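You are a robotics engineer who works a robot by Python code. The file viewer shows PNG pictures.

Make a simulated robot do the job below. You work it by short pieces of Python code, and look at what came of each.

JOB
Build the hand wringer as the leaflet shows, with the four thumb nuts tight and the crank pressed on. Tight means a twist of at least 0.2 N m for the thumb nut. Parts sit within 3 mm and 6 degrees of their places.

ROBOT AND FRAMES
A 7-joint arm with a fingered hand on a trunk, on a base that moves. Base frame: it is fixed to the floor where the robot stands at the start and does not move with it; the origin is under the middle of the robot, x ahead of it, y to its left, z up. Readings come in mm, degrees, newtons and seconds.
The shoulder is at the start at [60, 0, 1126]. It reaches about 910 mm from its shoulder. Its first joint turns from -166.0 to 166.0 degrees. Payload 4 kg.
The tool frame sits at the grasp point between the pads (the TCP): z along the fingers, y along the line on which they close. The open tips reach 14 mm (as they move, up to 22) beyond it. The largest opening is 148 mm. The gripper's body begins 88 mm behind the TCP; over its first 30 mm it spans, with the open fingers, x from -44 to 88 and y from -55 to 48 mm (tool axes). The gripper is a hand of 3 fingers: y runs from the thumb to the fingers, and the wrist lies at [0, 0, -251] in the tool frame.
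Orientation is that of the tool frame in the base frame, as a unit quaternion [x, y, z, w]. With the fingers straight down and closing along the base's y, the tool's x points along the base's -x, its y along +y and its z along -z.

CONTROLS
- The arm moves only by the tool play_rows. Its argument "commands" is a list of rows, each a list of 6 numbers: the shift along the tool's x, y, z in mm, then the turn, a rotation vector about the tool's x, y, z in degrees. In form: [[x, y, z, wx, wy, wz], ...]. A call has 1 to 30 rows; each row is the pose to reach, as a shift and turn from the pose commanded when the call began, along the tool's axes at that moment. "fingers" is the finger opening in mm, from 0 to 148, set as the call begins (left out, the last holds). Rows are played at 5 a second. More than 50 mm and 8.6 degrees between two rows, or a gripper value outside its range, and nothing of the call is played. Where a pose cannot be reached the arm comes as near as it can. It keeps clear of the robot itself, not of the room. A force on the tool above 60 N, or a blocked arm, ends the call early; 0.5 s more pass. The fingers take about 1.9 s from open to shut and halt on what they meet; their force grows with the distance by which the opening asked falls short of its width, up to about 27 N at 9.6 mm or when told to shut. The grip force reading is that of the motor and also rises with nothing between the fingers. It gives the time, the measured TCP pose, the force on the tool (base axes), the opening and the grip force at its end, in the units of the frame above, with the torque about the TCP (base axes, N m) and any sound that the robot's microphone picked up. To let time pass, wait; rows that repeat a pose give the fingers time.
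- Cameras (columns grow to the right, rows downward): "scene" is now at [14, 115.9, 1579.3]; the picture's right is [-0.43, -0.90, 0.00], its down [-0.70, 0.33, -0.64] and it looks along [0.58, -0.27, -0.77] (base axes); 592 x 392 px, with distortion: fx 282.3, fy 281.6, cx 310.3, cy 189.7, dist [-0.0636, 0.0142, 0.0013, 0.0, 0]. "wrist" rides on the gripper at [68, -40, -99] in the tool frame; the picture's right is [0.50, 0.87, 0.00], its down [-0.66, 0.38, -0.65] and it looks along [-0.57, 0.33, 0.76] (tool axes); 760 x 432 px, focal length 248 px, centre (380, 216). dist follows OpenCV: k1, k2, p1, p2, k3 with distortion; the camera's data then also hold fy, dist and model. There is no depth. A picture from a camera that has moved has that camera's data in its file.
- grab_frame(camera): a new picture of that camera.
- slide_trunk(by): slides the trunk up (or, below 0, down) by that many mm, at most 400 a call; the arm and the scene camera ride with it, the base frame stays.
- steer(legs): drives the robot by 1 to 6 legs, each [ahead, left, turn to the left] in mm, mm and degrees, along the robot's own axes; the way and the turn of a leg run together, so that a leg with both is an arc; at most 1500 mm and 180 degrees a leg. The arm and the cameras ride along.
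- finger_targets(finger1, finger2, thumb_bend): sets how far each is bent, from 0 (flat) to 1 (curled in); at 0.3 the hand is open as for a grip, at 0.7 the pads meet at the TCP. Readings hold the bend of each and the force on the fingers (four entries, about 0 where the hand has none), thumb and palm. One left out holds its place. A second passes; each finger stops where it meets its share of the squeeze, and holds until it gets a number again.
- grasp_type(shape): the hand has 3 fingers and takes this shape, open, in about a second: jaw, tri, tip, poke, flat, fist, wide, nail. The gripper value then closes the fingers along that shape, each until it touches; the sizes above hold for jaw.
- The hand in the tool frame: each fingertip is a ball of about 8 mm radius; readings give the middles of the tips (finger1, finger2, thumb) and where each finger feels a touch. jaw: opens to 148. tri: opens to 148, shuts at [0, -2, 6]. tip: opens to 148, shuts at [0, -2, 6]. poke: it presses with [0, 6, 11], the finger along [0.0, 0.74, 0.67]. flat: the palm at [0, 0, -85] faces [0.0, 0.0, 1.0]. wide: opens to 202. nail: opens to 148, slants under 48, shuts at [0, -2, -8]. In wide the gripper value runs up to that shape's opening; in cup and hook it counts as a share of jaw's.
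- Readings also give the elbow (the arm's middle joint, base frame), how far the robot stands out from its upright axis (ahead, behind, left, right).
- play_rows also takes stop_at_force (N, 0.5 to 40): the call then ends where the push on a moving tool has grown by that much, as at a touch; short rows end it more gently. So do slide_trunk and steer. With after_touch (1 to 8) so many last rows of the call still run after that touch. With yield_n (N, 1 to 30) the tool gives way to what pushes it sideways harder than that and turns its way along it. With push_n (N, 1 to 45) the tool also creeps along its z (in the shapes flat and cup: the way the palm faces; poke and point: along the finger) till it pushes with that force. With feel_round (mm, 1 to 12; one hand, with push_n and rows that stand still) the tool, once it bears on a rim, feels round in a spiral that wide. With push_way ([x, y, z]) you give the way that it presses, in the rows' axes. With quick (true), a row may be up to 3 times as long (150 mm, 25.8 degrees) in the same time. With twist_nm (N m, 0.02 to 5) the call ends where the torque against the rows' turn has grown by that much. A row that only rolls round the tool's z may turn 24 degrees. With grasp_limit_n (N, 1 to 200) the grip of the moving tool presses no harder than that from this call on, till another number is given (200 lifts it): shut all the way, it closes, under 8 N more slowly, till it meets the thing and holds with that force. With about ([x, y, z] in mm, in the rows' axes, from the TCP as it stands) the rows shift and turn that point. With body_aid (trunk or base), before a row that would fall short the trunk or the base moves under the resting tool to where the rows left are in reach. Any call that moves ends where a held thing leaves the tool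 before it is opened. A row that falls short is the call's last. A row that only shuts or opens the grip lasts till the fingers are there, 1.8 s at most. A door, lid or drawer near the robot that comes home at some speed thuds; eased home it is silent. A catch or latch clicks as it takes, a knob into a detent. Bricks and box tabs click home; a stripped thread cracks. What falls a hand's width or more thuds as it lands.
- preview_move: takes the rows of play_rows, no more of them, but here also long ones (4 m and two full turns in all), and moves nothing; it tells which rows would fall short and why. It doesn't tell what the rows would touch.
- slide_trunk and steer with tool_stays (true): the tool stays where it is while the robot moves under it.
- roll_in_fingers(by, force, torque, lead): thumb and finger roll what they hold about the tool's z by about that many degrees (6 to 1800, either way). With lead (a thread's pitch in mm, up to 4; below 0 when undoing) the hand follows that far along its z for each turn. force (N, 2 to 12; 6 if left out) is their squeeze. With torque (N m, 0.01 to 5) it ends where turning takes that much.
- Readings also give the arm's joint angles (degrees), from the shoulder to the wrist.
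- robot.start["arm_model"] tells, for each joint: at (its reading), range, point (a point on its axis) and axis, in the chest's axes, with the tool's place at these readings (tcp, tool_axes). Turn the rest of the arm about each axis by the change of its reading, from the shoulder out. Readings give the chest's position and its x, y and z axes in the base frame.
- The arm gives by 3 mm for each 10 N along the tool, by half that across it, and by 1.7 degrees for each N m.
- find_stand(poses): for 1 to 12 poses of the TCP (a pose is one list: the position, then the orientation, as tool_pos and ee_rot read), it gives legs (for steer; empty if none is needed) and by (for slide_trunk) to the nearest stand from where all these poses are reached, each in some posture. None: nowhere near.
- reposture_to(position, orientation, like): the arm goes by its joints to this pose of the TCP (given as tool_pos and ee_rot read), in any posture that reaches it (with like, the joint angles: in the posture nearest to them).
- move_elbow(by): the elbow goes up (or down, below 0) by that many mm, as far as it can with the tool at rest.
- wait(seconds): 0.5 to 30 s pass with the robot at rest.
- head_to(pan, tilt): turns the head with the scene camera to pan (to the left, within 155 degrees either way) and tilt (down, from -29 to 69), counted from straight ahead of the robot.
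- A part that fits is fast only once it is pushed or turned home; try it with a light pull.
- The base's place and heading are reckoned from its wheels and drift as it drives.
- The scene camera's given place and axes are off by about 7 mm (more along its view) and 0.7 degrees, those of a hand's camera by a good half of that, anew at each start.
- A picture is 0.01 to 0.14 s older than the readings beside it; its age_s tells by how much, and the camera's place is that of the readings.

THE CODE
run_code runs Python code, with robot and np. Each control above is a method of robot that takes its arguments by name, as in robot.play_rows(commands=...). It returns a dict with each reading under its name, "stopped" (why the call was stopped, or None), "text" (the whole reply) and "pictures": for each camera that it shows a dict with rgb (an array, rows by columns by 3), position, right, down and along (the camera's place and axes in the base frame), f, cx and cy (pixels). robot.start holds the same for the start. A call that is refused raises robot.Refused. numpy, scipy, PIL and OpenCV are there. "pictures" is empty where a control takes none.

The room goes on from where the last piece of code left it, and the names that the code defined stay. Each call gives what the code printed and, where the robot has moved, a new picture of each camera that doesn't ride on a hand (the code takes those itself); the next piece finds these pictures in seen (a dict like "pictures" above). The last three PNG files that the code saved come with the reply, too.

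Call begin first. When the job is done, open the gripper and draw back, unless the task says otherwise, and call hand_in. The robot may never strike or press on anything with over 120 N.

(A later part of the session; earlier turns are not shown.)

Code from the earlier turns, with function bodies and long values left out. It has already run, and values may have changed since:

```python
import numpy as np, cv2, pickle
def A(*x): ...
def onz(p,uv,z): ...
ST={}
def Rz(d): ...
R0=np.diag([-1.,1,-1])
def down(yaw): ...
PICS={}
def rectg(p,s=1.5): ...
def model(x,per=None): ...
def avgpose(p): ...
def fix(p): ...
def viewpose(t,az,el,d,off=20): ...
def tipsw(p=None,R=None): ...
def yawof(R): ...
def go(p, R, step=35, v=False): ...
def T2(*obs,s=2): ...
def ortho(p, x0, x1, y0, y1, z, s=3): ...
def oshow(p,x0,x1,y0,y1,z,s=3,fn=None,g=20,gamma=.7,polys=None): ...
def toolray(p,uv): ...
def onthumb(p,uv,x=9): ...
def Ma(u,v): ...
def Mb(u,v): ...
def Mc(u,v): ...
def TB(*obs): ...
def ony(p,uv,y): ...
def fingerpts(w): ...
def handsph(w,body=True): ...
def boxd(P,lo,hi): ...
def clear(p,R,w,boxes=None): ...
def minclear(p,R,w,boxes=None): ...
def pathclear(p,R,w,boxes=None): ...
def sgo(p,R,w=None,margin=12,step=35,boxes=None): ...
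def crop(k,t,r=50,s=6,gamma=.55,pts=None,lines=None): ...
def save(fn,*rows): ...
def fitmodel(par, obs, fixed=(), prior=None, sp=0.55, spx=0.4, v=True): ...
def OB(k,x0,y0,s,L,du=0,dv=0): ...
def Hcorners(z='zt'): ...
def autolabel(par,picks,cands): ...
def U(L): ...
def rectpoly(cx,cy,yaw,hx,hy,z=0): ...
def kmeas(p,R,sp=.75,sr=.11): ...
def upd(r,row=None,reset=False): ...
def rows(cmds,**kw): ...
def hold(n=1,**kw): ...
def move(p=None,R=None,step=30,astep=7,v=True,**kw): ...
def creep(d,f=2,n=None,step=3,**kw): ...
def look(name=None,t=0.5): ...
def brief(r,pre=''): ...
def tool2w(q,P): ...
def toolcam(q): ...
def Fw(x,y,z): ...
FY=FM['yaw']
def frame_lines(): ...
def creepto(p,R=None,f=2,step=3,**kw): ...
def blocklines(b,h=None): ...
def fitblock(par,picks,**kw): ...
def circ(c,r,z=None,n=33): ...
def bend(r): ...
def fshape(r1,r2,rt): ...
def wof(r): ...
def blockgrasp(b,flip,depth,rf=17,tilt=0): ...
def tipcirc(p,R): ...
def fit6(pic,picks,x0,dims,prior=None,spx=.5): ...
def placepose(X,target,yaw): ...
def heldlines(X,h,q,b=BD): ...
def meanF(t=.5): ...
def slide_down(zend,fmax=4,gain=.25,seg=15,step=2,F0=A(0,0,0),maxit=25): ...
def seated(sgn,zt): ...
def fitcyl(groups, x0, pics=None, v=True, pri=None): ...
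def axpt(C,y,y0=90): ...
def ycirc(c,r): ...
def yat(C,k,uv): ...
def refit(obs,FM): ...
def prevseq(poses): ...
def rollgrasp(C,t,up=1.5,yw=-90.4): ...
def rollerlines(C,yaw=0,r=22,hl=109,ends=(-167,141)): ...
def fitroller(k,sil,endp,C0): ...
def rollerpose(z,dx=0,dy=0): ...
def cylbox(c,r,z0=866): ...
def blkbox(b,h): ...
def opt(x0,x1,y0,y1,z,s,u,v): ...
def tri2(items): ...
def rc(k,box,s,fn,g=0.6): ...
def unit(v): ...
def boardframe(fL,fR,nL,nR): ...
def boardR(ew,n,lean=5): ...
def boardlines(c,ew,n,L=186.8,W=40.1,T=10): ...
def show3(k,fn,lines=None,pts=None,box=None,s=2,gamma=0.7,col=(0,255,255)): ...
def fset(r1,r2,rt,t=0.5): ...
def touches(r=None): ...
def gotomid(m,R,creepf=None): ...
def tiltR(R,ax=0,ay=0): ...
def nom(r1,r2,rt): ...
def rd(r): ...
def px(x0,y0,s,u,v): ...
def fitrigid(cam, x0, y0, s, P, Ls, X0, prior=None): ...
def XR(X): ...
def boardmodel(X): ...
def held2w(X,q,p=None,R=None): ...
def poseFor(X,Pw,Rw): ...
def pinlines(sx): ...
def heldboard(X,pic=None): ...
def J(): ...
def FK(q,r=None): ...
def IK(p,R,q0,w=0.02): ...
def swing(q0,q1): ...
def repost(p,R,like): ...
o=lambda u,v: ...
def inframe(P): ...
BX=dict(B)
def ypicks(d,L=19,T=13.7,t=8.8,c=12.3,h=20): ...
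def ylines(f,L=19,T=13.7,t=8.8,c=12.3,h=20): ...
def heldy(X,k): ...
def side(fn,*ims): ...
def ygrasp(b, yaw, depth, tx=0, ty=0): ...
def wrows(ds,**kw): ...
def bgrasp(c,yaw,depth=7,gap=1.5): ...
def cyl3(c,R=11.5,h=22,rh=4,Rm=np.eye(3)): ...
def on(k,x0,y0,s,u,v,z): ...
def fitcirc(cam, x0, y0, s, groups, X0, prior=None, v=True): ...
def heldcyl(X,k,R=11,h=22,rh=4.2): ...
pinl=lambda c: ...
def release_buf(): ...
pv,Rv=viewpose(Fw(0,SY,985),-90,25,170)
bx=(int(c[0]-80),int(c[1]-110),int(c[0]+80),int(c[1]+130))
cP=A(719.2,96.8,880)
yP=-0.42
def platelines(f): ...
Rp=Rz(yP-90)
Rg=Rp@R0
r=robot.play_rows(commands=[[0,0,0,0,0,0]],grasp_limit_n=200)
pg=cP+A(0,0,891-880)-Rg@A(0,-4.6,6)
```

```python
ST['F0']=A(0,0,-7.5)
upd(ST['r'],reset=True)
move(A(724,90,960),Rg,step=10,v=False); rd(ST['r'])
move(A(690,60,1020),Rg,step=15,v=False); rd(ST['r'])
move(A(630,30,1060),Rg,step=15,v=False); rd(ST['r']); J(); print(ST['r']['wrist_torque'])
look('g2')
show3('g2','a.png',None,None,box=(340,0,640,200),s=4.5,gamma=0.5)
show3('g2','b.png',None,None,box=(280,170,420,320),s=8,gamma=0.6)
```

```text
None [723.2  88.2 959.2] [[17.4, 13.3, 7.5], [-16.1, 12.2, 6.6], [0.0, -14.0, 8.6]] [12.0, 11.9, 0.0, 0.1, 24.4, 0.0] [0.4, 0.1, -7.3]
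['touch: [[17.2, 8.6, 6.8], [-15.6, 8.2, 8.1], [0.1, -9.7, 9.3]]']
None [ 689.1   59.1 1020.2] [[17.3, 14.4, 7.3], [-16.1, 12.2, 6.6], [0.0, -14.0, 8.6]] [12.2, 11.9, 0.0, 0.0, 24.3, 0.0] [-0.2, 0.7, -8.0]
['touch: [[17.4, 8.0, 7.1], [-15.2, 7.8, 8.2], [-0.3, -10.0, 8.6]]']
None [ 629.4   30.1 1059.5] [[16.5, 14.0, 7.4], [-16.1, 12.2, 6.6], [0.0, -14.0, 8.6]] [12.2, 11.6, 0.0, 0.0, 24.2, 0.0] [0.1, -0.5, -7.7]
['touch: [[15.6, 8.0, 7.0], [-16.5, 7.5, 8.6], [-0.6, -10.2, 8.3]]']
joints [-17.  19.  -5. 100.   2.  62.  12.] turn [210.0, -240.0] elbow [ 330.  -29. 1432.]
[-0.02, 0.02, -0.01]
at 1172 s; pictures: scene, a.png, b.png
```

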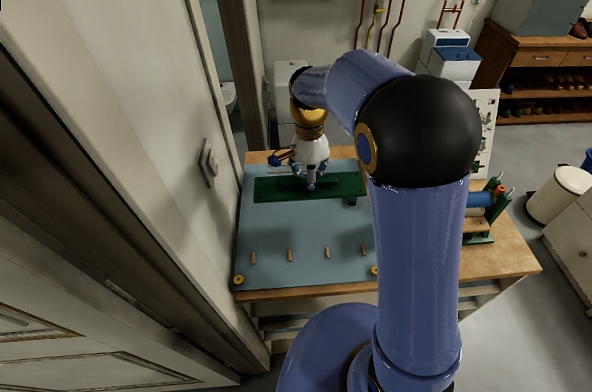

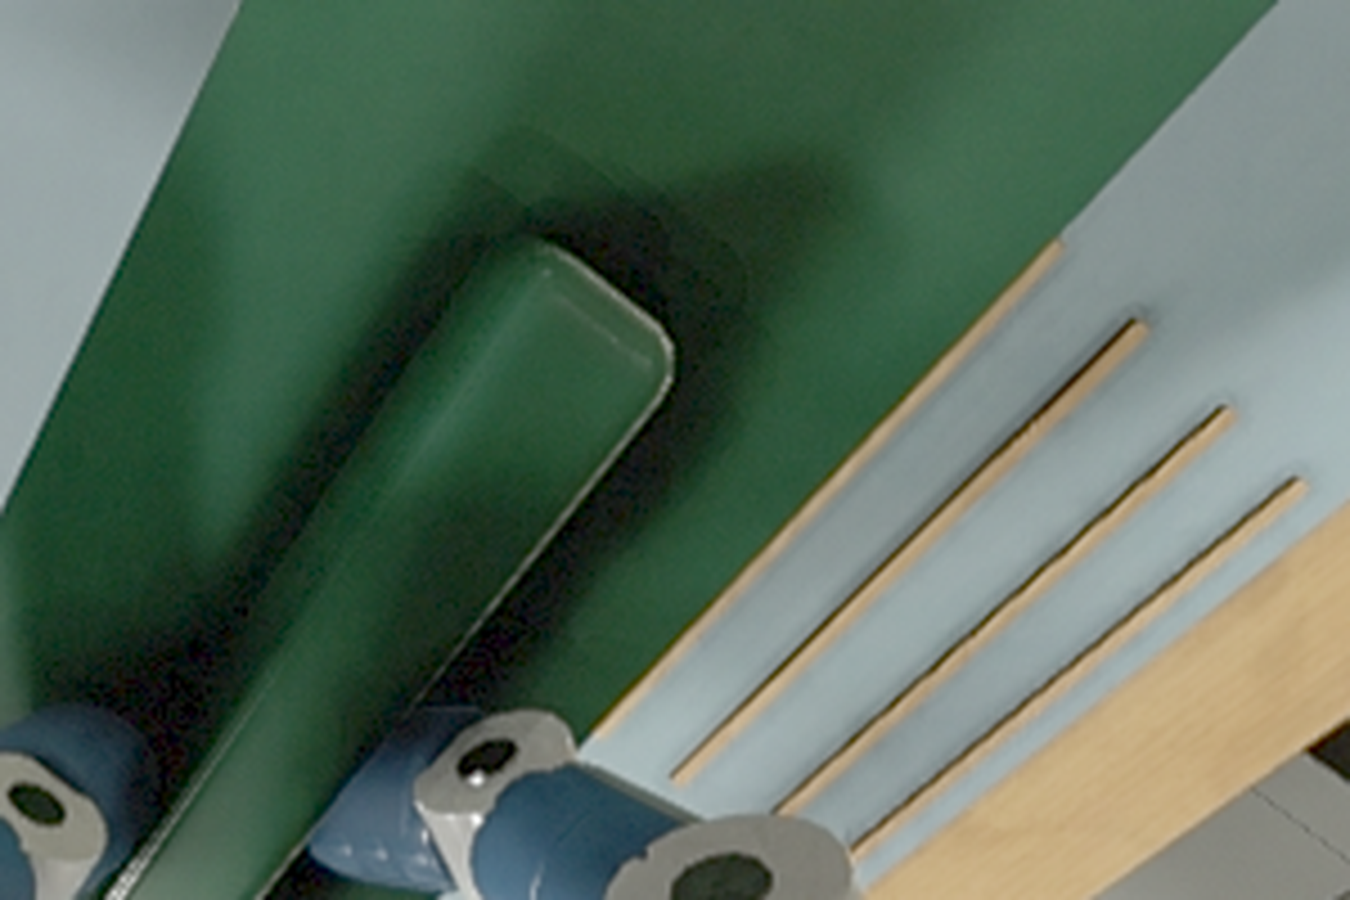

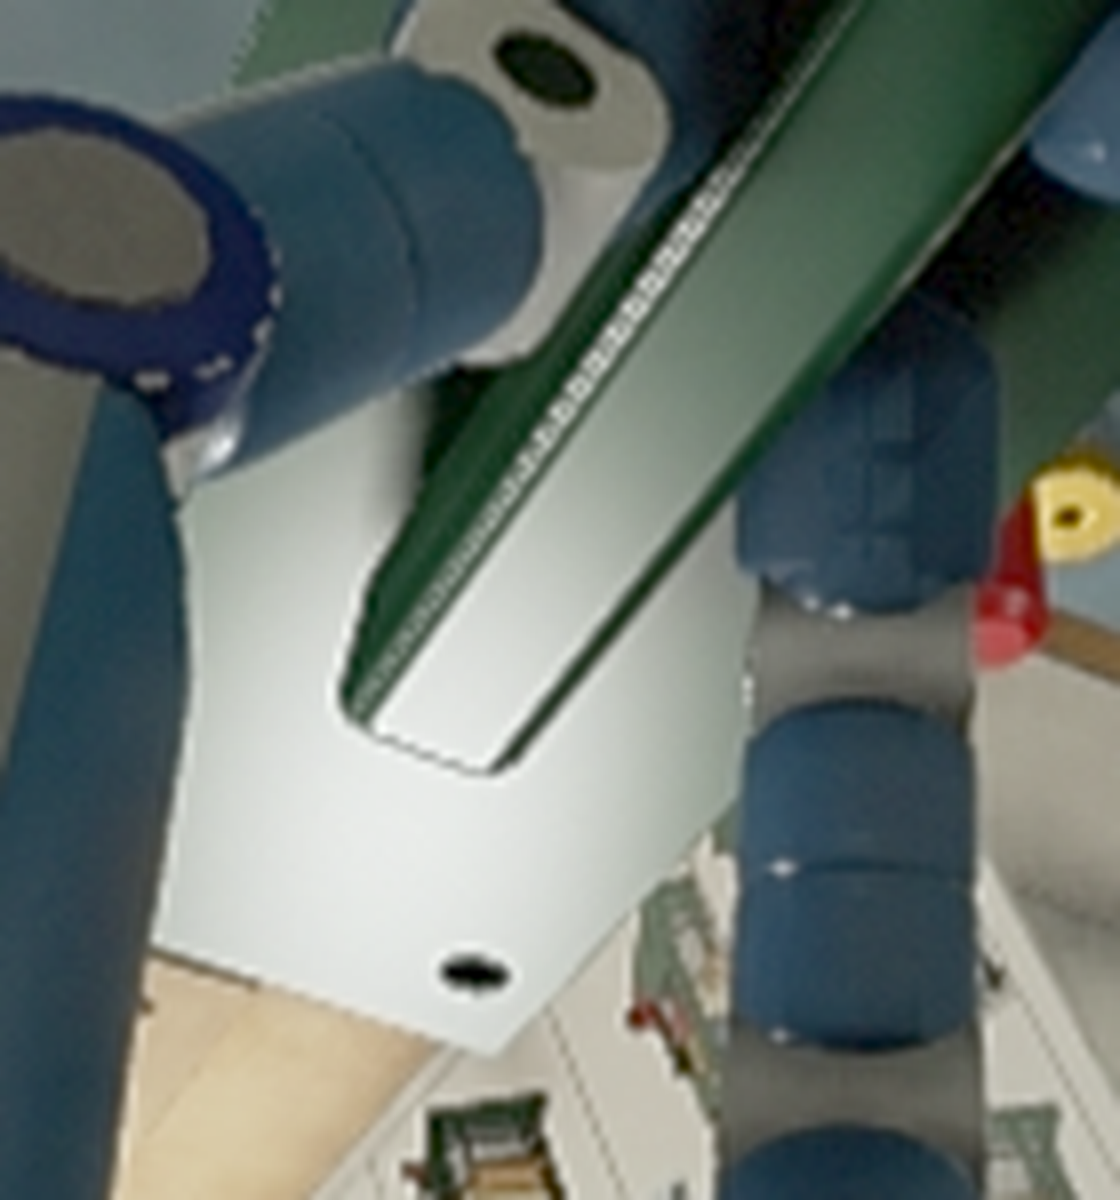

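```python
pa=lambda u,v:tuple(px(340,0,4.5,u,v)); pb=lambda u,v:tuple(px(280,170,8,u,v))
HL,HW=139.4,37.85
em=((-HL,-HW,0),(HL,-HW,0)); ep=((-HL,HW,0),(HL,HW,0)); ee=((HL,-HW,0),(HL,HW,0))
P=[((124.8,28,0),pb(475,973)),((HL,HW,0),pb(490,1057))]
Ls=[em+(pa(241,0),),em+(pa(0,514),),em+(pb(268,0),),em+(pb(228,78),),ep+(pa(1276,0),),ep+(pa(1060,233),),ep+(pa(592,738),),ep+(pb(735,797),),ep+(pb(600,942),),ee+(pb(150,945),),ee+(pb(300,1001),),((-70.1,-5,13),(-70.1,5,13),pa(600,272))]
cam=toolcam(PICS['g2'])
XP=fitrigid(cam,0,0,1,P,Ls,A(0,-1,-16,0,0,0),prior=A(0,0,0.3,0.1,0.5,0))
def platelines(f):
    out=[[f((a*HL,b*HW,0)) for a,b in [(1,1),(1,-1),(-1,-1),(-1,1),(1,1)]]]
    out.append([f((a*70,b*10,13)) for a,b in [(1,1),(1,-1),(-1,-1),(-1,1),(1,1)]])
    for a in (1,-1):
        for b in (1,-1): out.append([f((a*124.8+4*np.cos(t),b*28+4*np.sin(t),0)) for t in np.linspace(0,6.283,17)])
    return out
show3(cam,'a.png',platelines(lambda q:XP[:3]+XR(XP)@A(*q)),None,box=(280,0,640,320),s=3.7,gamma=0.5,col=(255,0,255))
```

```text
X [ -1.51  -0.77 -18.62   0.57  -0.53  -0.75] 
res [-0.37  0.12  0.76 -0.06  0.38 -0.42 -0.43 -0.12  0.28  0.03 -0.54  0.31  0.27 -0.55  0.6  -0.05 -0.    0.   -0.79  0.06 -0.26 -0.  ]
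sd [0.12 0.09 0.41 0.63 0.11 0.07]
at 1172 s; pictures: a.png
```

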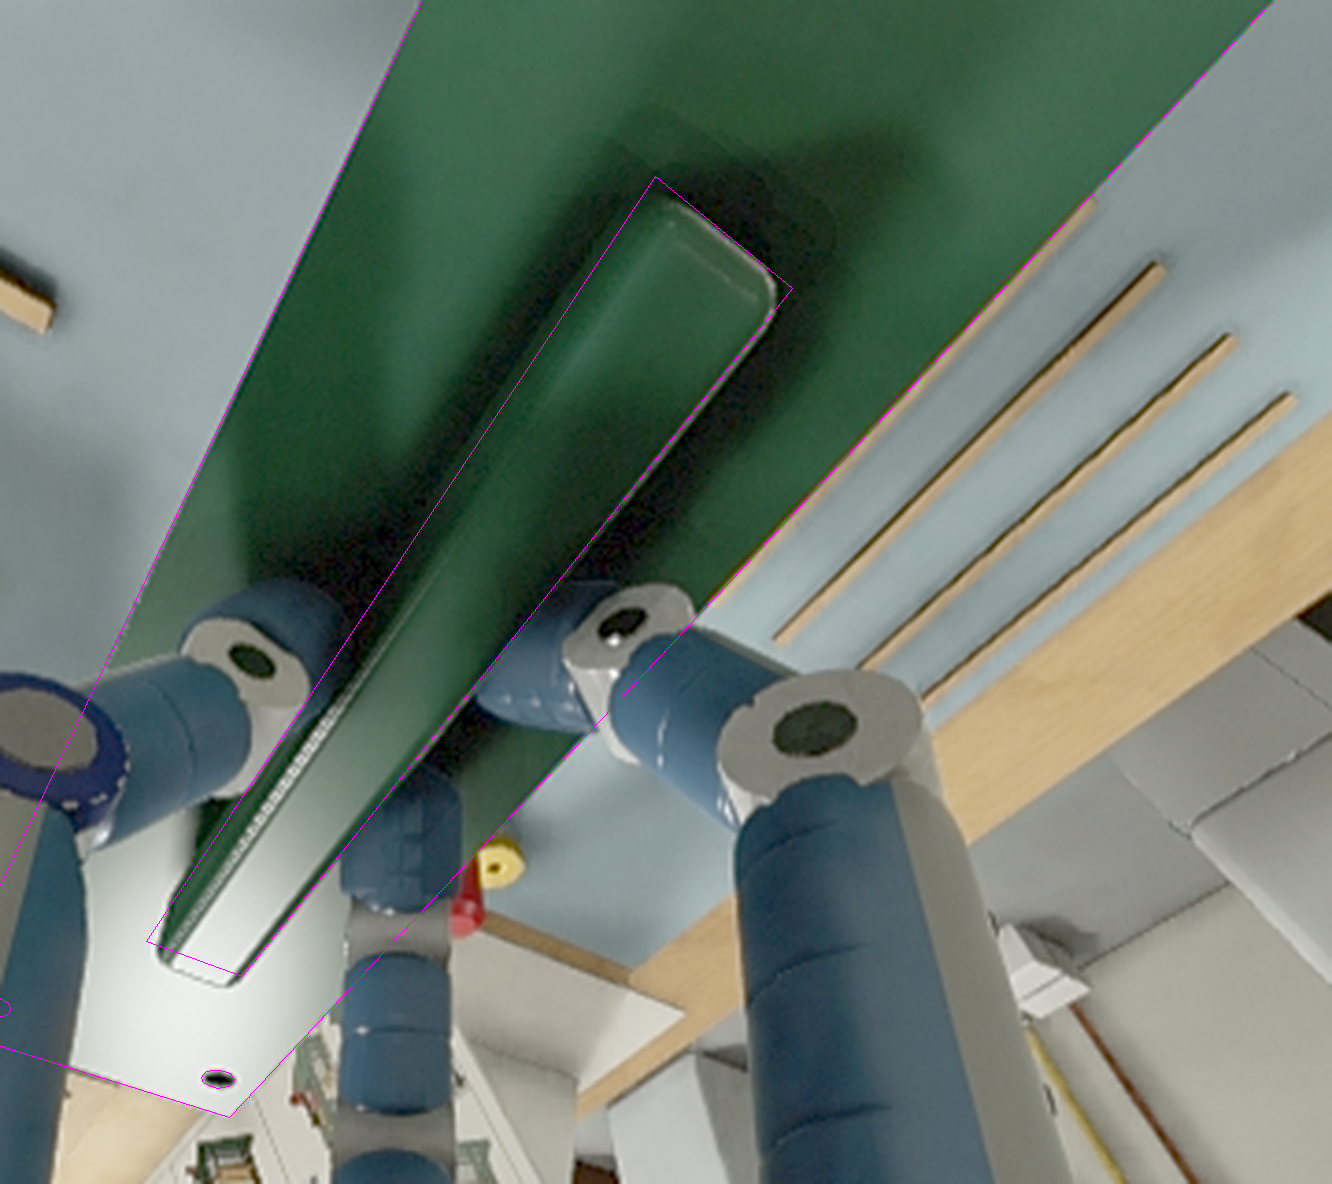

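```python
pP,RP=poseFor(XP,Fw(0,0,1041),Rz(FY-90)); print(pP,RP[:,2],yawof(RP))
move(A(640,-20,1115),RP,step=15,v=False)
move(A(670,-280,1115),RP,step=20,v=False); rd(ST['r'])
move(Fw(88,65,1108),RP,step=10,v=False); move(Fw(88,65,1104),RP,step=10,v=False); rd(ST['r']); J(); print(ST['p'],ST['mp'])
look('g3')
show3('g3','a.png',frame_lines(),None,box=(150,0,500,330),s=3.8,gamma=0.6,col=(255,0,255))
```

```text
[ 588.05 -351.19 1059.6 ] [-0.01  0.01 -1.  ] -90.28037364004197
None [ 667.4 -280.2 1113.3] [[16.5, 14.0, 7.4], [-16.1, 12.2, 6.6], [0.0, -14.0, 8.6]] [12.3, 11.6, 0.1, 0.1, 24.0, 0.0] [-0.6, 0.6, -8.4]
['touch: [[16.3, 8.7, 7.7], [-16.3, 7.6, 8.4], [-0.4, -9.3, 9.6]]']
None [ 676.9 -286.5 1103.9] [[16.5, 14.0, 7.4], [-16.1, 12.2, 6.6], [0.0, -14.0, 8.6]] [12.1, 11.6, 0.0, 0.0, 23.8, 0.0] [0.6, 0.0, -8.3]
['touch: [[16.1, 8.4, 7.2], [-16.2, 7.7, 7.4], [0.0, -10.3, 9.2]]']
joints [ 16.  32. -14.  72.   8.  78. -29.] turn [220.0, -160.0] elbow [ 396. -135. 1394.]
[ 676.45 -286.21 1103.97] [ 676.9 -286.5 1103.9]
at 1178 s; pictures: scene, a.png
```

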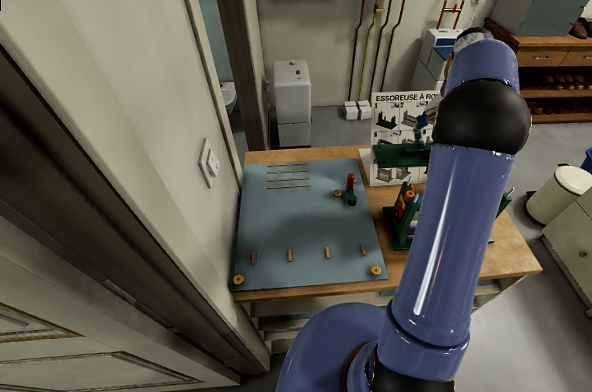

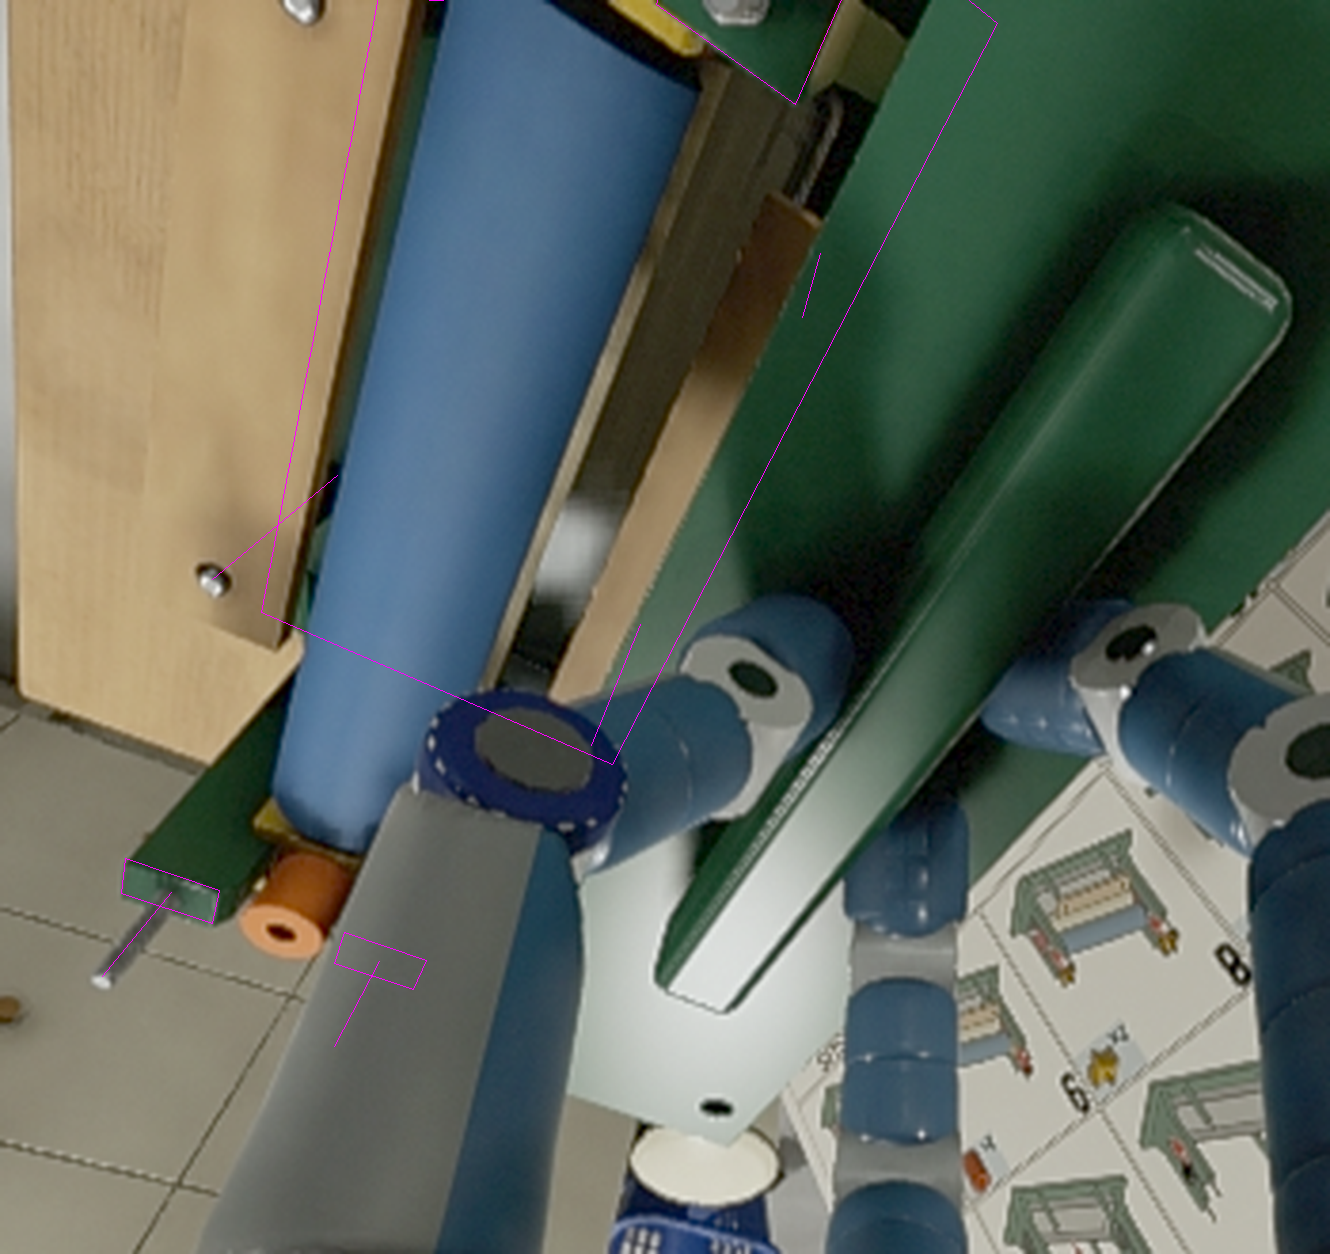

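```python
pP,RP=poseFor(XP,Fw(0,0,1041)+A(0.5,-0.2,0),Rz(FY+0.1-90))
move(Fw(40,30,1110),RP,step=12,v=False)
move(pP+A(0,0,48),RP,step=12,v=False); print(ST['p']-pP,ST['mp']-pP)
move(pP+A(0,0,42),RP,step=3,v=False); print(ST['p']-pP,ST['mp']-pP)
move(pP+A(0,0,37),RP,step=3,v=False); print(ST['p']-pP,ST['mp']-pP)
wrows([(0,0,-1.5*i) for i in range(1,13)],stop_at_force=3); rd(ST['r']); print(ST['p']-pP,ST['mp']-pP,ST['r']['wrist_torque'])
look('g4'); show3('g4','a.png',None,None,box=(280,170,420,320),s=7,gamma=0.6)
```

```text
[ 0.06  0.12 48.19] [ 0.25  0.48 48.8 ]
[-0.16  0.21 42.3 ] [-0.75  0.98 43.4 ]
[ 0.09  0.18 36.96] [ 0.45  0.88 36.8 ]
None [ 587.8 -352.1 1078.2] [[14.3, 14.1, 7.4], [-16.1, 12.2, 6.6], [0.0, -14.0, 8.6]] [12.2, 11.8, 0.0, 0.1, 24.2, 0.1] [-0.4, 0.7, -7.5]
['touch: [[15.9, 8.2, 7.0], [-15.4, 8.2, 7.6], [0.2, -9.9, 9.6]]']
[-0.07  0.   18.89] [-0.75 -0.72 18.6 ] [-0.01, 0.01, -0.01]
at 1186 s; pictures: scene, a.png
```

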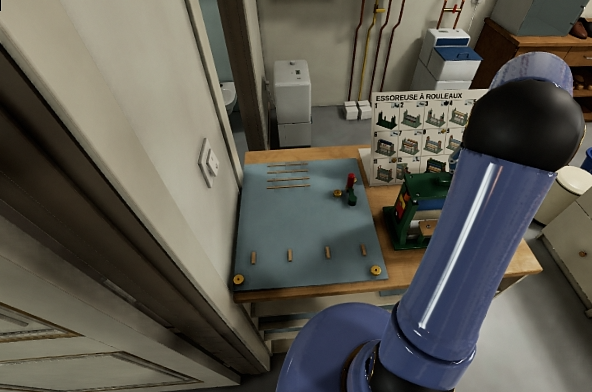

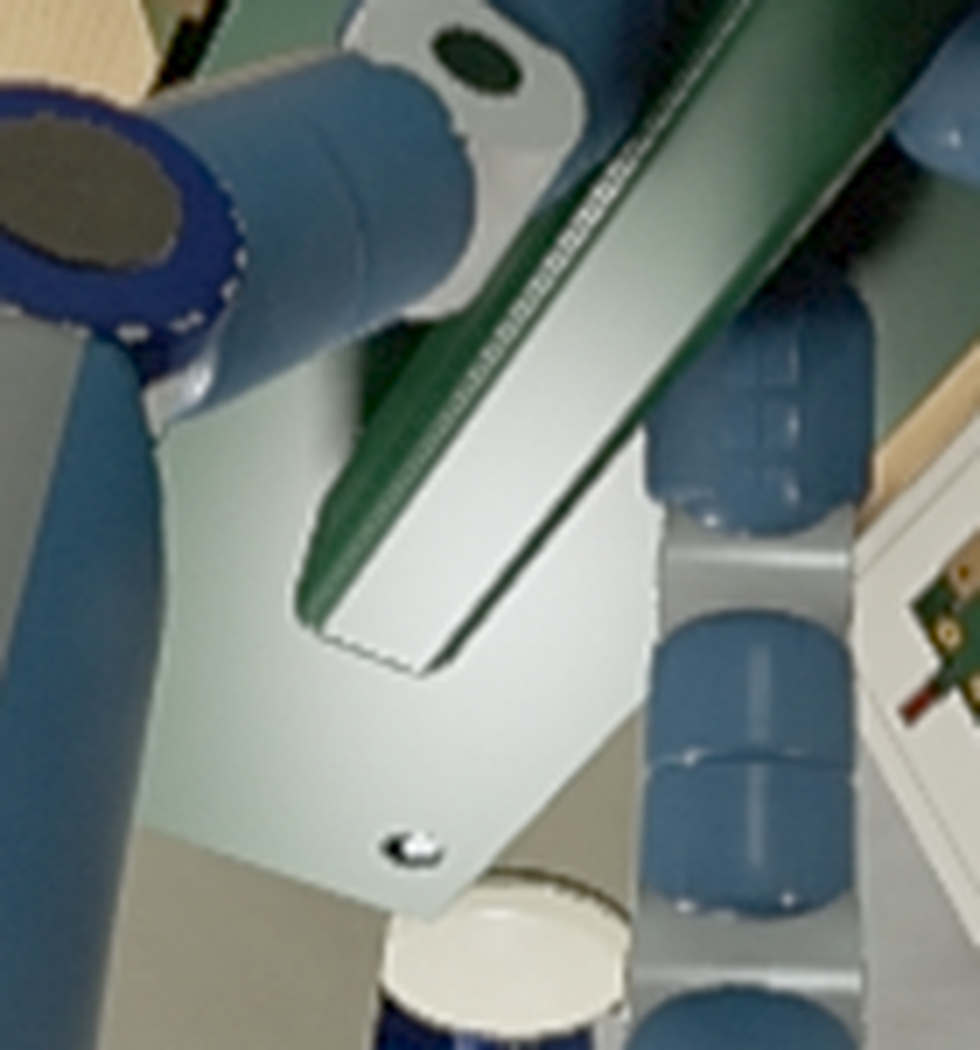

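```python
wrows([(0,0,-1.5*i) for i in range(1,17)],stop_at_force=6); rd(ST['r']); print(ST['p']-pP,ST['mp']-pP,ST['r']['wrist_torque'])
r=robot.wait(seconds=0.6); upd(r); rd(r); print(r['wrist_torque'])
```

```text
stopped in row 15: the force on the tool changed by as much as was asked; the commanded pose now lies on the row's line, as far along as the tool got [ 590.4 -351.4 1060.9] [[17.1, 13.5, 5.5], [-16.8, 13.9, 6.3], [0.0, -14.9, 7.8]] [8.5, 7.8, 0.0, 0.1, 17.0, 0.0] [-0.7, 1.0, -7.5]
['touch: [[17.4, 8.4, 5.8], [-17.9, 7.3, 6.4], [-0.1, -8.9, 8.7]]']
[ 1.85 -0.02  1.3 ] [ 1.85 -0.02  1.3 ] [0.02, 0.01, 0.0]
None [ 589.4 -352.7 1061. ] [[17.3, 13.7, 4.9], [-16.9, 13.5, 4.9], [-0.4, -14.0, 6.9]] [11.4, 11.6, 0.1, 0.1, 23.5, 0.1] [-1.0, 0.4, -7.9]
['touch: [[16.5, 9.6, 5.0], [-16.9, 8.3, 5.2], [-0.4, -9.9, 6.6]]']
[-0.01, 0.0, 0.0]
at 1190 s; pictures: scene
```

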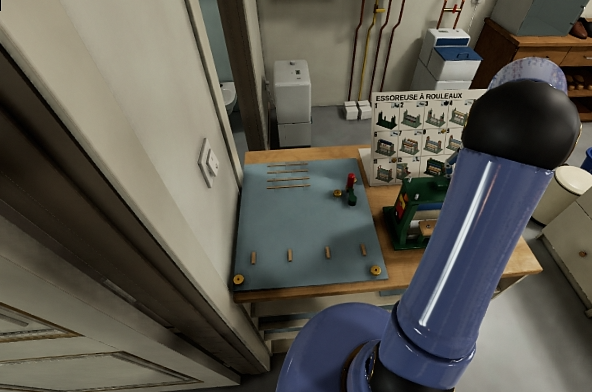

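```python
for i in range(7):
    wrows([(0,0,-1.0)]*3); r=ST['r']; print(r['tool_pos'],r['contact_force'],r['wrist_torque'],r['finger forces'])
    if r['contact_force'][2]>-1: break
ST['F0']=A(0,0,0)
fset(36,36,27,0.7); touches()
upd(ST['r'],reset=True)
creep([0,0,60],4,step=5); rd(ST['r'])
r=robot.grasp_type(shape='jaw'); upd(r)
BX['plate']=(Fw(0,0,1045),Rz(FY),[40,141,15])
move(Fw(-10,70,1170),down(-91),v=False); look('g5')
fP=lambda q:Fw(0,0,1041)+Rz(FY-90)@A(*q)
show3('g5','a.png',platelines(fP),None,box=(200,0,560,330),s=3.6,gamma=0.6,col=(255,0,255))
```

```text
[588.4, -352.1, 1059.9] [-0.9, 0.4, -6.9] [-0.03, 0.04, 0.03] [11.6, 11.9, 0.1, 0.0, 24.0, 0.1]
[589.3, -349.9, 1059.1] [0.5, -0.2, -5.8] [0.01, 0.09, -0.02] [12.4, 12.5, 0.1, 0.0, 24.5, 0.1]
[589.7, -351.4, 1062.3] [4.3, 0.7, 5.9] [-0.02, -0.05, 0.0] [10.6, 10.8, 0.1, 0.1, 17.6, 0.0]
tips [[26.9, 19.2, 8.5], [-28.8, 22.4, 8.5], [0.2, -33.4, 8.3]] F [3.7, 0.0, 0.0, 0.0, 0.0, 0.0] [0.6, -0.3, 3.9]
['touch: [[29.7, 16.4, 18.3], -, -]']
None [ 589.2 -350.5 1116.1] [[31.9, 18.6, 5.8], [-32.3, 18.2, 5.9], [-0.1, -28.7, 5.7]] [0.1, 0.1, 0.0, 0.0, 0.1, 0.0] [0.3, -0.4, 0.3]
[]
at 1201 s; pictures: scene, a.png
```

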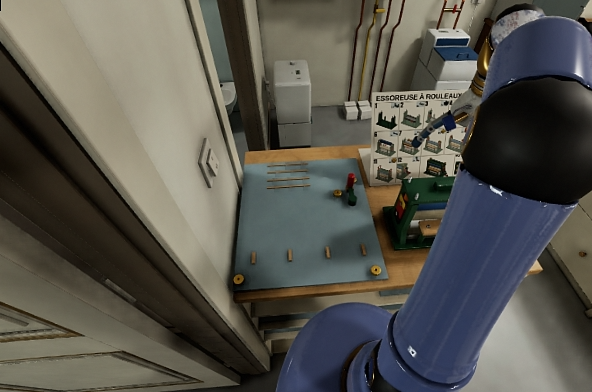

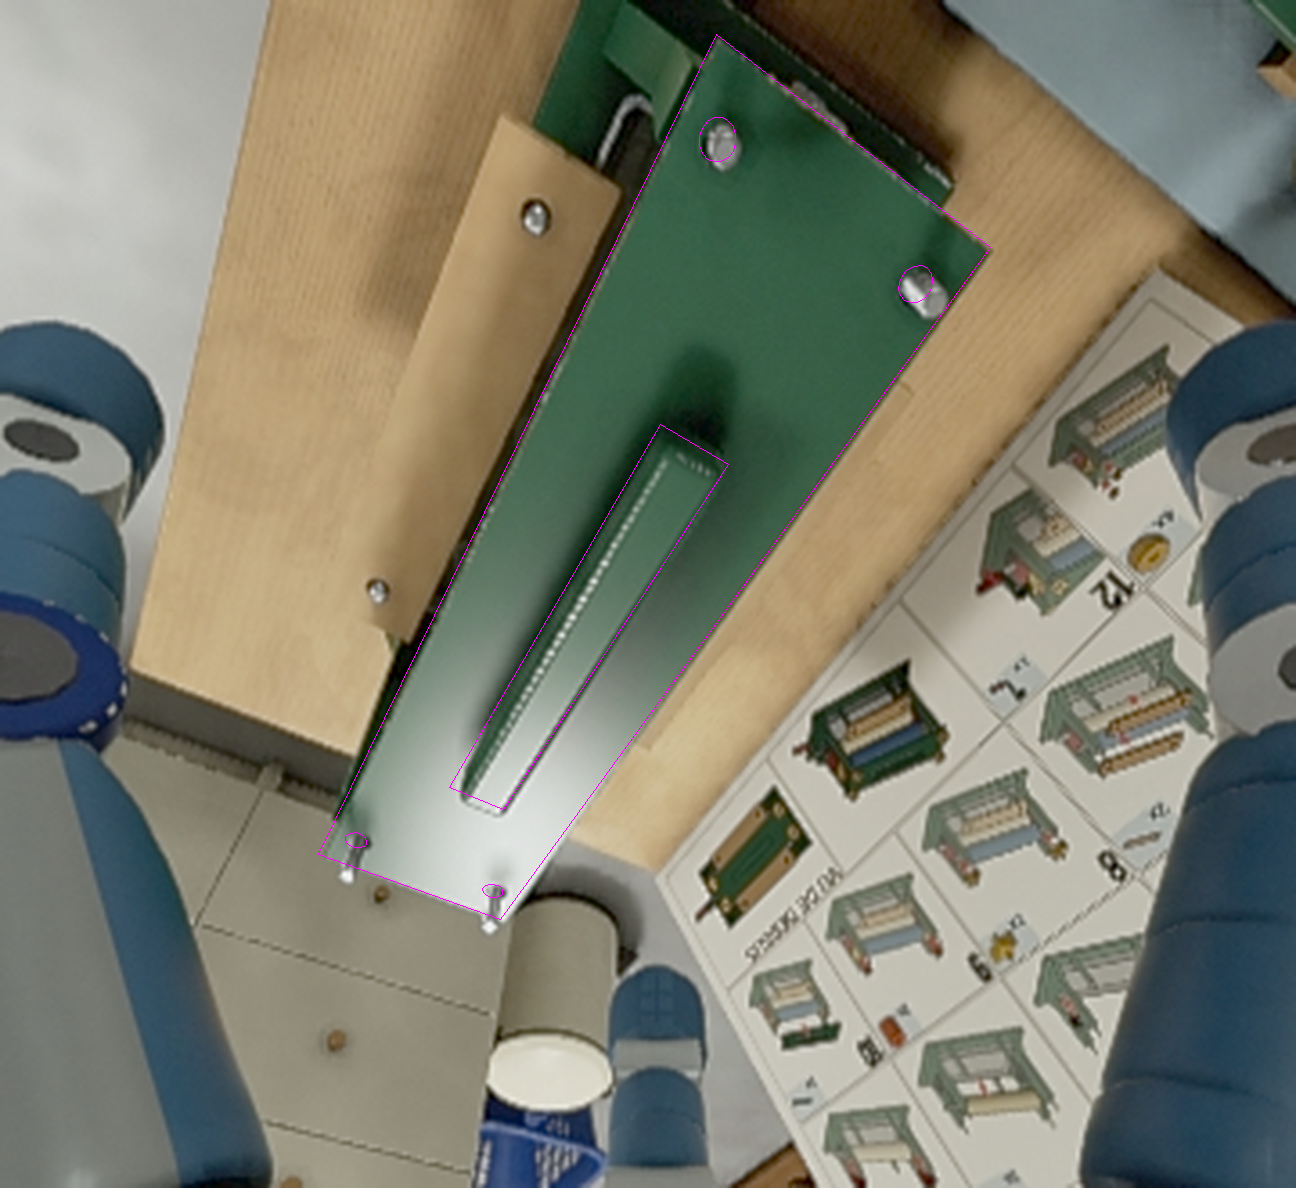

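```python
BX.pop('nut3',None)
sgo(A(610,-120,1130),down(-91),148,boxes=BX)
sgo(A(620,0,1060),down(-91),148,boxes=BX)
for az,el,d in [(-60,22,165),(-50,25,170),(-45,28,170)]:
    pv,Rv=viewpose(A(722,-85,885),az,el,d); print(az,el,d,pv,Rv[:,2],minclear(pv,Rv,148,BX),pv-251*Rv[:,2],prevseq([(pv,Rv)])[:100])
```

```text
-60 22 165 [709.31 -62.49 937.44] [ 0.37 -0.63 -0.68] (34.3, 'table') [ 617.2    96.84 1108.12] every row is in reach
-50 25 170 [704.47 -63.69 940.83] [ 0.45 -0.53 -0.72] (39.0, 'table') [ 592.     70.19 1120.91] every row is in reach
-45 28 170 [704.77 -67.39 942.2 ] [ 0.47 -0.47 -0.75] (39.6, 'handle') [ 587.89   49.34 1131.18] every row is in reach
at 1203 s; pictures: scene
```

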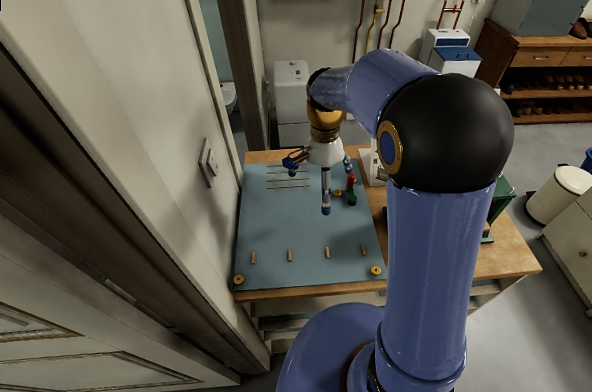

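```python
pv,Rv=viewpose(A(718,-90,885),-80,20,160); print(pv,minclear(pv,Rv,148,BX),pv-251*Rv[:,2],prevseq([(pv,Rv)])[:100])
sgo(pv+A(0,30,80),Rv,148,boxes=BX); sgo(pv,Rv,148,boxes=BX); J(); look('n0')
im=show3('n0',None,None,None,box=(280,60,500,280),s=6,gamma=0.55); im.save('a.png')
```

```text
[714.28 -67.35 934.8 ] (30.8, 'table') [ 681.2   119.63 1098.95] every row is in reach
joints [-34.  51. -19.  89. -40.  59.  67.] turn [170.0, -250.0] elbow [ 438.   81. 1310.]
at 1207 s; pictures: scene, a.png
```

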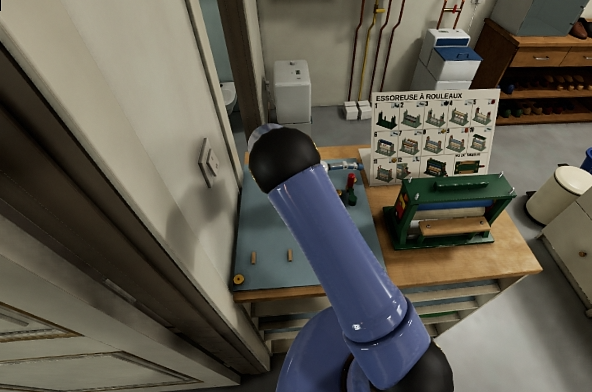

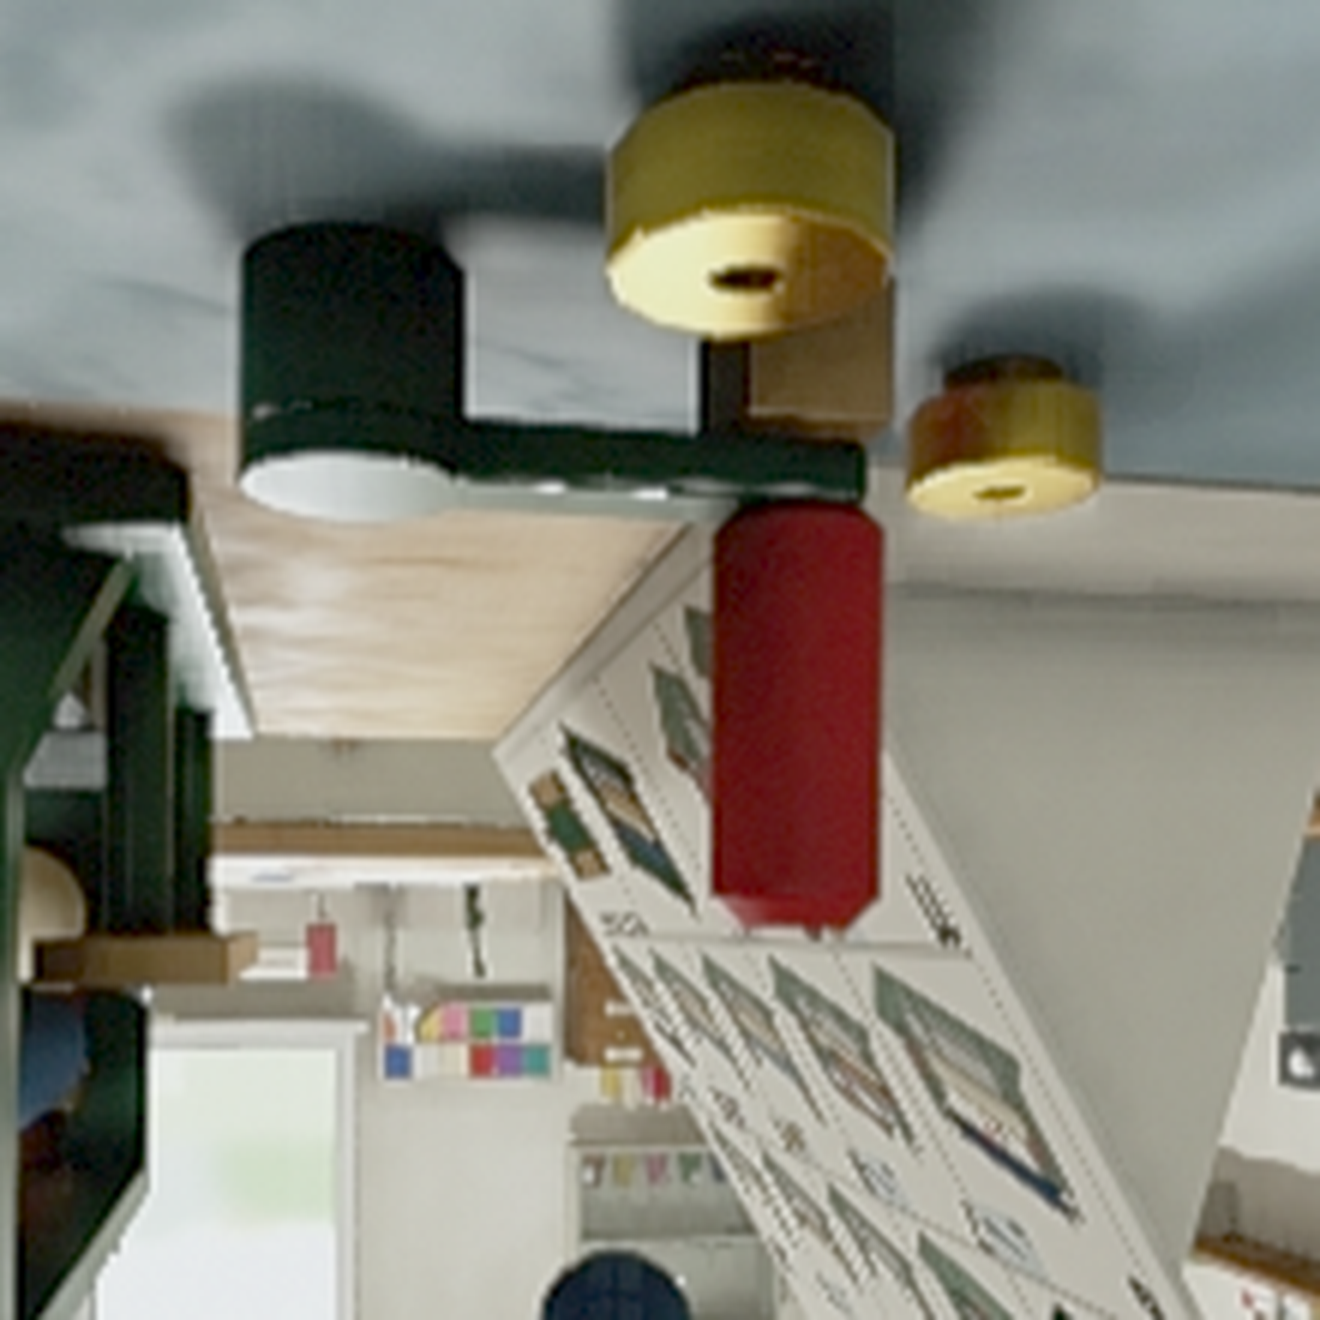

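```python
sgo(pv+A(0,30,90),Rv,148,boxes=BX)
sgo(A(705,-40,1010),down(-33),148,boxes=BX); J()
r=robot.grasp_type(shape='tip'); upd(r); print(r['fingertips'])
r=robot.play_rows(commands=[[0,0,0,0,0,0]]*6,fingers=40,grasp_limit_n=12); upd(r); print(r['fingertips'],r['grip_width'])
N1=A(722,-65,883.5)
move(N1+A(0,0,80),down(-33),v=False); look('n1'); print(ST['r']['fingertips'])
def nutlines(c,Rm=np.eye(3)):
    ts=np.linspace(0,2*np.pi,33)
    return [[c+Rm@A(r_*np.cos(t),r_*np.sin(t),z) for t in ts] for r_,z in ((13,0),(3.2,0),(13,-10.5))]
show3('n1','a.png',nutlines(N1),None,box=(320,60,460,200),s=7,gamma=0.7,col=(255,0,255))
```

```text
joints [  7.  32.  14.  88.  -9.  60. -47.] turn [260.0, -160.0] elbow [ 405.  -84. 1391.]
[[70.5, 40.1, 6.1], [-71.3, 39.9, 5.6], [0.1, -81.9, 5.9]]
[[23.5, 13.8, 6.2], [-24.8, 14.3, 5.9], [0.5, -28.3, 6.2]] 39.2
[[23.5, 13.8, 6.2], [-24.8, 14.3, 5.9], [0.5, -28.3, 6.2]]
at 1216 s; pictures: scene, a.png
```

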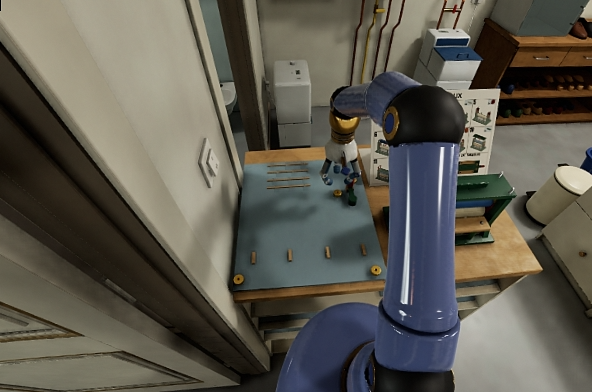

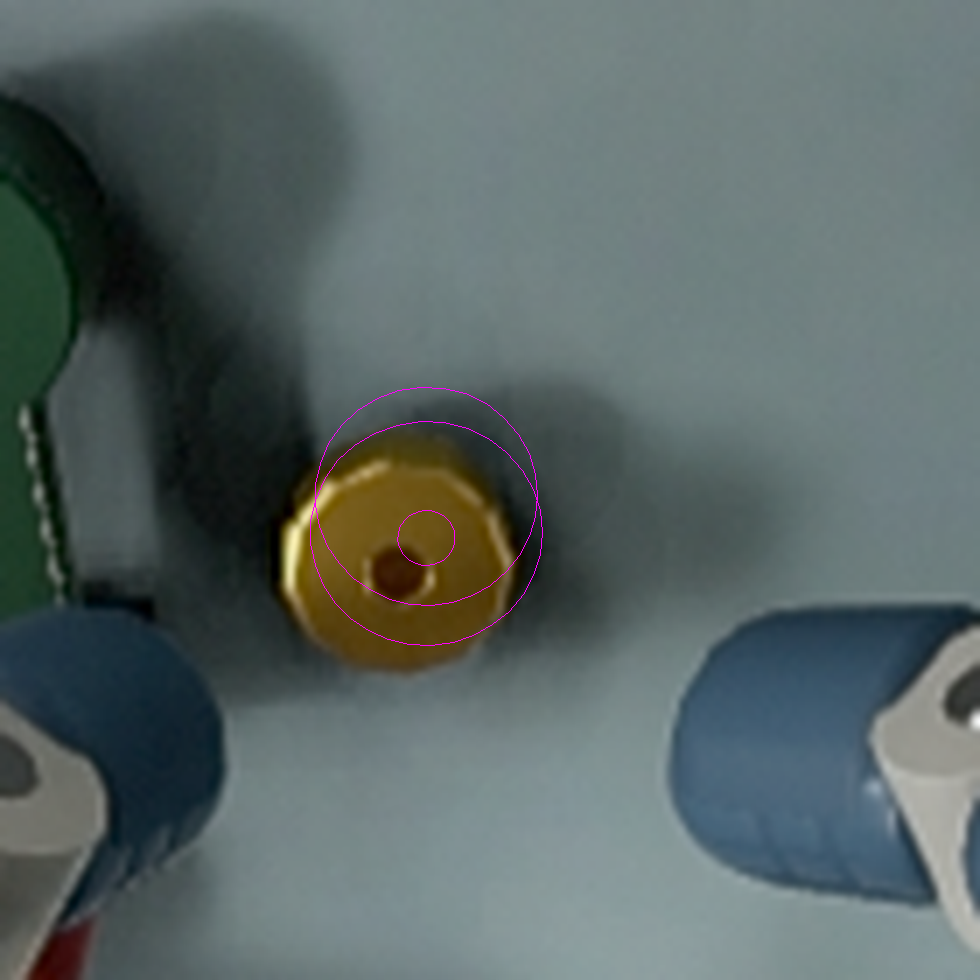

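```python
def tri3(*obs):
    M=np.zeros((3,3)); b=np.zeros(3); rs=[]
    for k,x0,y0,s,u,v in obs:
        c=np.array(PICS[k]['position']); P=onz(PICS[k],px(x0,y0,s,u,v),800 if c[2]>800 else 700); d=unit(P-c); Q=np.eye(3)-np.outer(d,d); M+=Q; b+=Q@c; rs.append((Q,c))
    X=np.linalg.solve(M,b); print(X,[round(float(np.linalg.norm(Q@(X-c))),2) for Q,c in rs]); return X
N1=tri3(('n1',320,60,7,398,570),('n0',280,60,6,746,278))
Rg=down(-33)
pg=A(N1[0],N1[1],N1[2]+1-5.2+6); print(pg)
move(pg+A(0,0,25),Rg,step=15,v=False); look('n2')
N1b=show3('n2',None,nutlines(N1),None,box=(320,90,460,230),s=5,gamma=0.7,col=(255,0,255))
creepto(pg,Rg,2.5,2); rd(ST['r']); assert not ST['r']['stopped']
r=robot.play_rows(commands=[[0,0,0,0,0,0]]*4,fingers=10,grasp_limit_n=12); upd(r); rd(r); print(r['grip_width'],r['grasp_force'])
r=robot.wait(seconds=0.6); upd(r); rd(r)
move(ST['p']+A(0,0,10),Rg,step=4,v=False); rd(ST['r'])
move(ST['p']+A(0,0,75),Rg,step=15,v=False); rd(ST['r'])
move(A(660,0,1000),Rg,step=25,v=False); rd(ST['r'])
look('g2'); side('a.png',N1b,show3('g2',None,None,None,box=(335,130,435,230),s=9,gamma=0.7))
```

```text
[726.03 -68.38 883.23] [0.3, 0.3]
[726.03 -68.38 885.03]
stopped in row 13: the force on the tool changed by as much as was asked; the commanded pose now lies on the row's line, as far along as the tool got [727.2 -69.  885.5] [[23.5, 13.8, 6.2], [-24.8, 14.3, 5.9], [0.5, -28.3, 6.2]] [0.0, 0.0, 0.0, 0.0, 0.8, 0.0] [-0.1, 1.6, 1.5]
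['touch: [-, -, [-3.2, -42.9, -6.3]]']
Traceback (most recent call last):
  File "code192", line 11, in <module>
    creepto(pg,Rg,2.5,2); rd(ST['r']); assert not ST['r']['stopped']
                                              ^^^^^^^^^^^^^^^^^^^^^^
AssertionError
at 1222 s; pictures: scene
```

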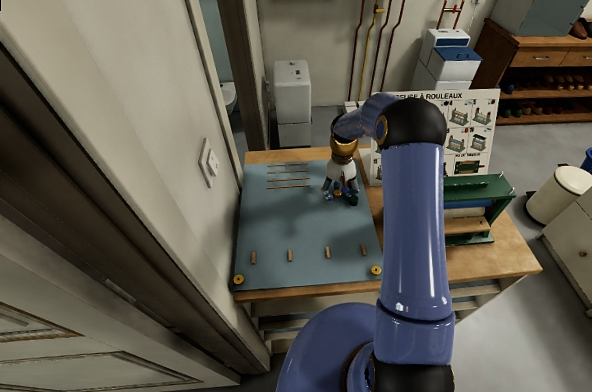

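```python
r=robot.play_rows(commands=[[0,0,0,0,0,0]]*4,fingers=10,grasp_limit_n=12); upd(r); rd(r); print(r['grip_width'],r['grasp_force'])
r=robot.wait(seconds=0.6); upd(r); rd(r)
move(ST['p']+A(0,1,10),Rg,step=4,v=False); rd(ST['r'])
move(ST['p']+A(0,3,75),Rg,step=15,v=False); rd(ST['r']); look('g1')
move(A(660,0,1000),Rg,step=25,v=False); rd(ST['r'])
look('g2'); side('a.png',show3('g1',None,None,None,box=(200,20,460,260),s=3,gamma=0.6),show3('g2',None,None,None,box=(335,130,435,230),s=9,gamma=0.7))
```

```text
None [727.3 -69.  885.1] [[15.1, 8.9, 6.1], [-16.7, 9.7, 5.4], [-0.1, -17.4, 5.1]] [7.5, 7.7, 0.0, 0.0, 7.4, 0.0] [0.4, 0.7, -0.5]
['touch: [[10.7, 5.7, 7.1], [-10.8, 6.8, 5.3], [-1.5, -11.9, 5.0]]']
21.9 9.1
None [727.3 -69.1 885.1] [[15.1, 8.9, 6.1], [-16.7, 9.7, 5.4], [-0.1, -17.4, 5.1]] [7.5, 7.7, 0.0, 0.0, 7.5, 0.0] [-0.1, -0.1, 0.2]
['touch: [[10.9, 6.1, 5.8], [-10.4, 7.7, 4.9], [-0.8, -11.5, 4.9]]']
None [726.7 -66.7 895.3] [[15.1, 8.9, 6.1], [-16.7, 9.7, 5.4], [-0.1, -17.4, 5.1]] [7.6, 7.8, 0.1, 0.1, 7.4, 0.0] [0.4, 0.7, -0.8]
['touch: [[11.5, 6.2, 5.3], [-11.1, 7.3, 4.8], [-1.1, -12.3, 4.4]]']
None [725.7 -65.  969.9] [[15.1, 8.9, 6.1], [-16.1, 9.3, 6.2], [-0.1, -17.4, 5.1]] [9.2, 9.2, 0.0, 0.0, 8.9, 0.0] [0.5, 0.0, 0.2]
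['touch: [[11.0, 5.9, 6.2], [-11.6, 6.9, 5.5], [-1.9, -11.7, 4.6]]']
None [ 658.9   -0.1 1000.9] [[15.7, 8.5, 5.9], [-16.1, 8.4, 5.0], [0.1, -16.9, 5.3]] [10.5, 10.3, 0.0, 0.0, 10.2, 0.1] [0.4, -0.5, -0.5]
['touch: [[11.1, 5.8, 5.9], [-10.5, 7.3, 5.0], [-1.0, -12.7, 3.9]]']
at 1229 s; pictures: scene, a.png
```

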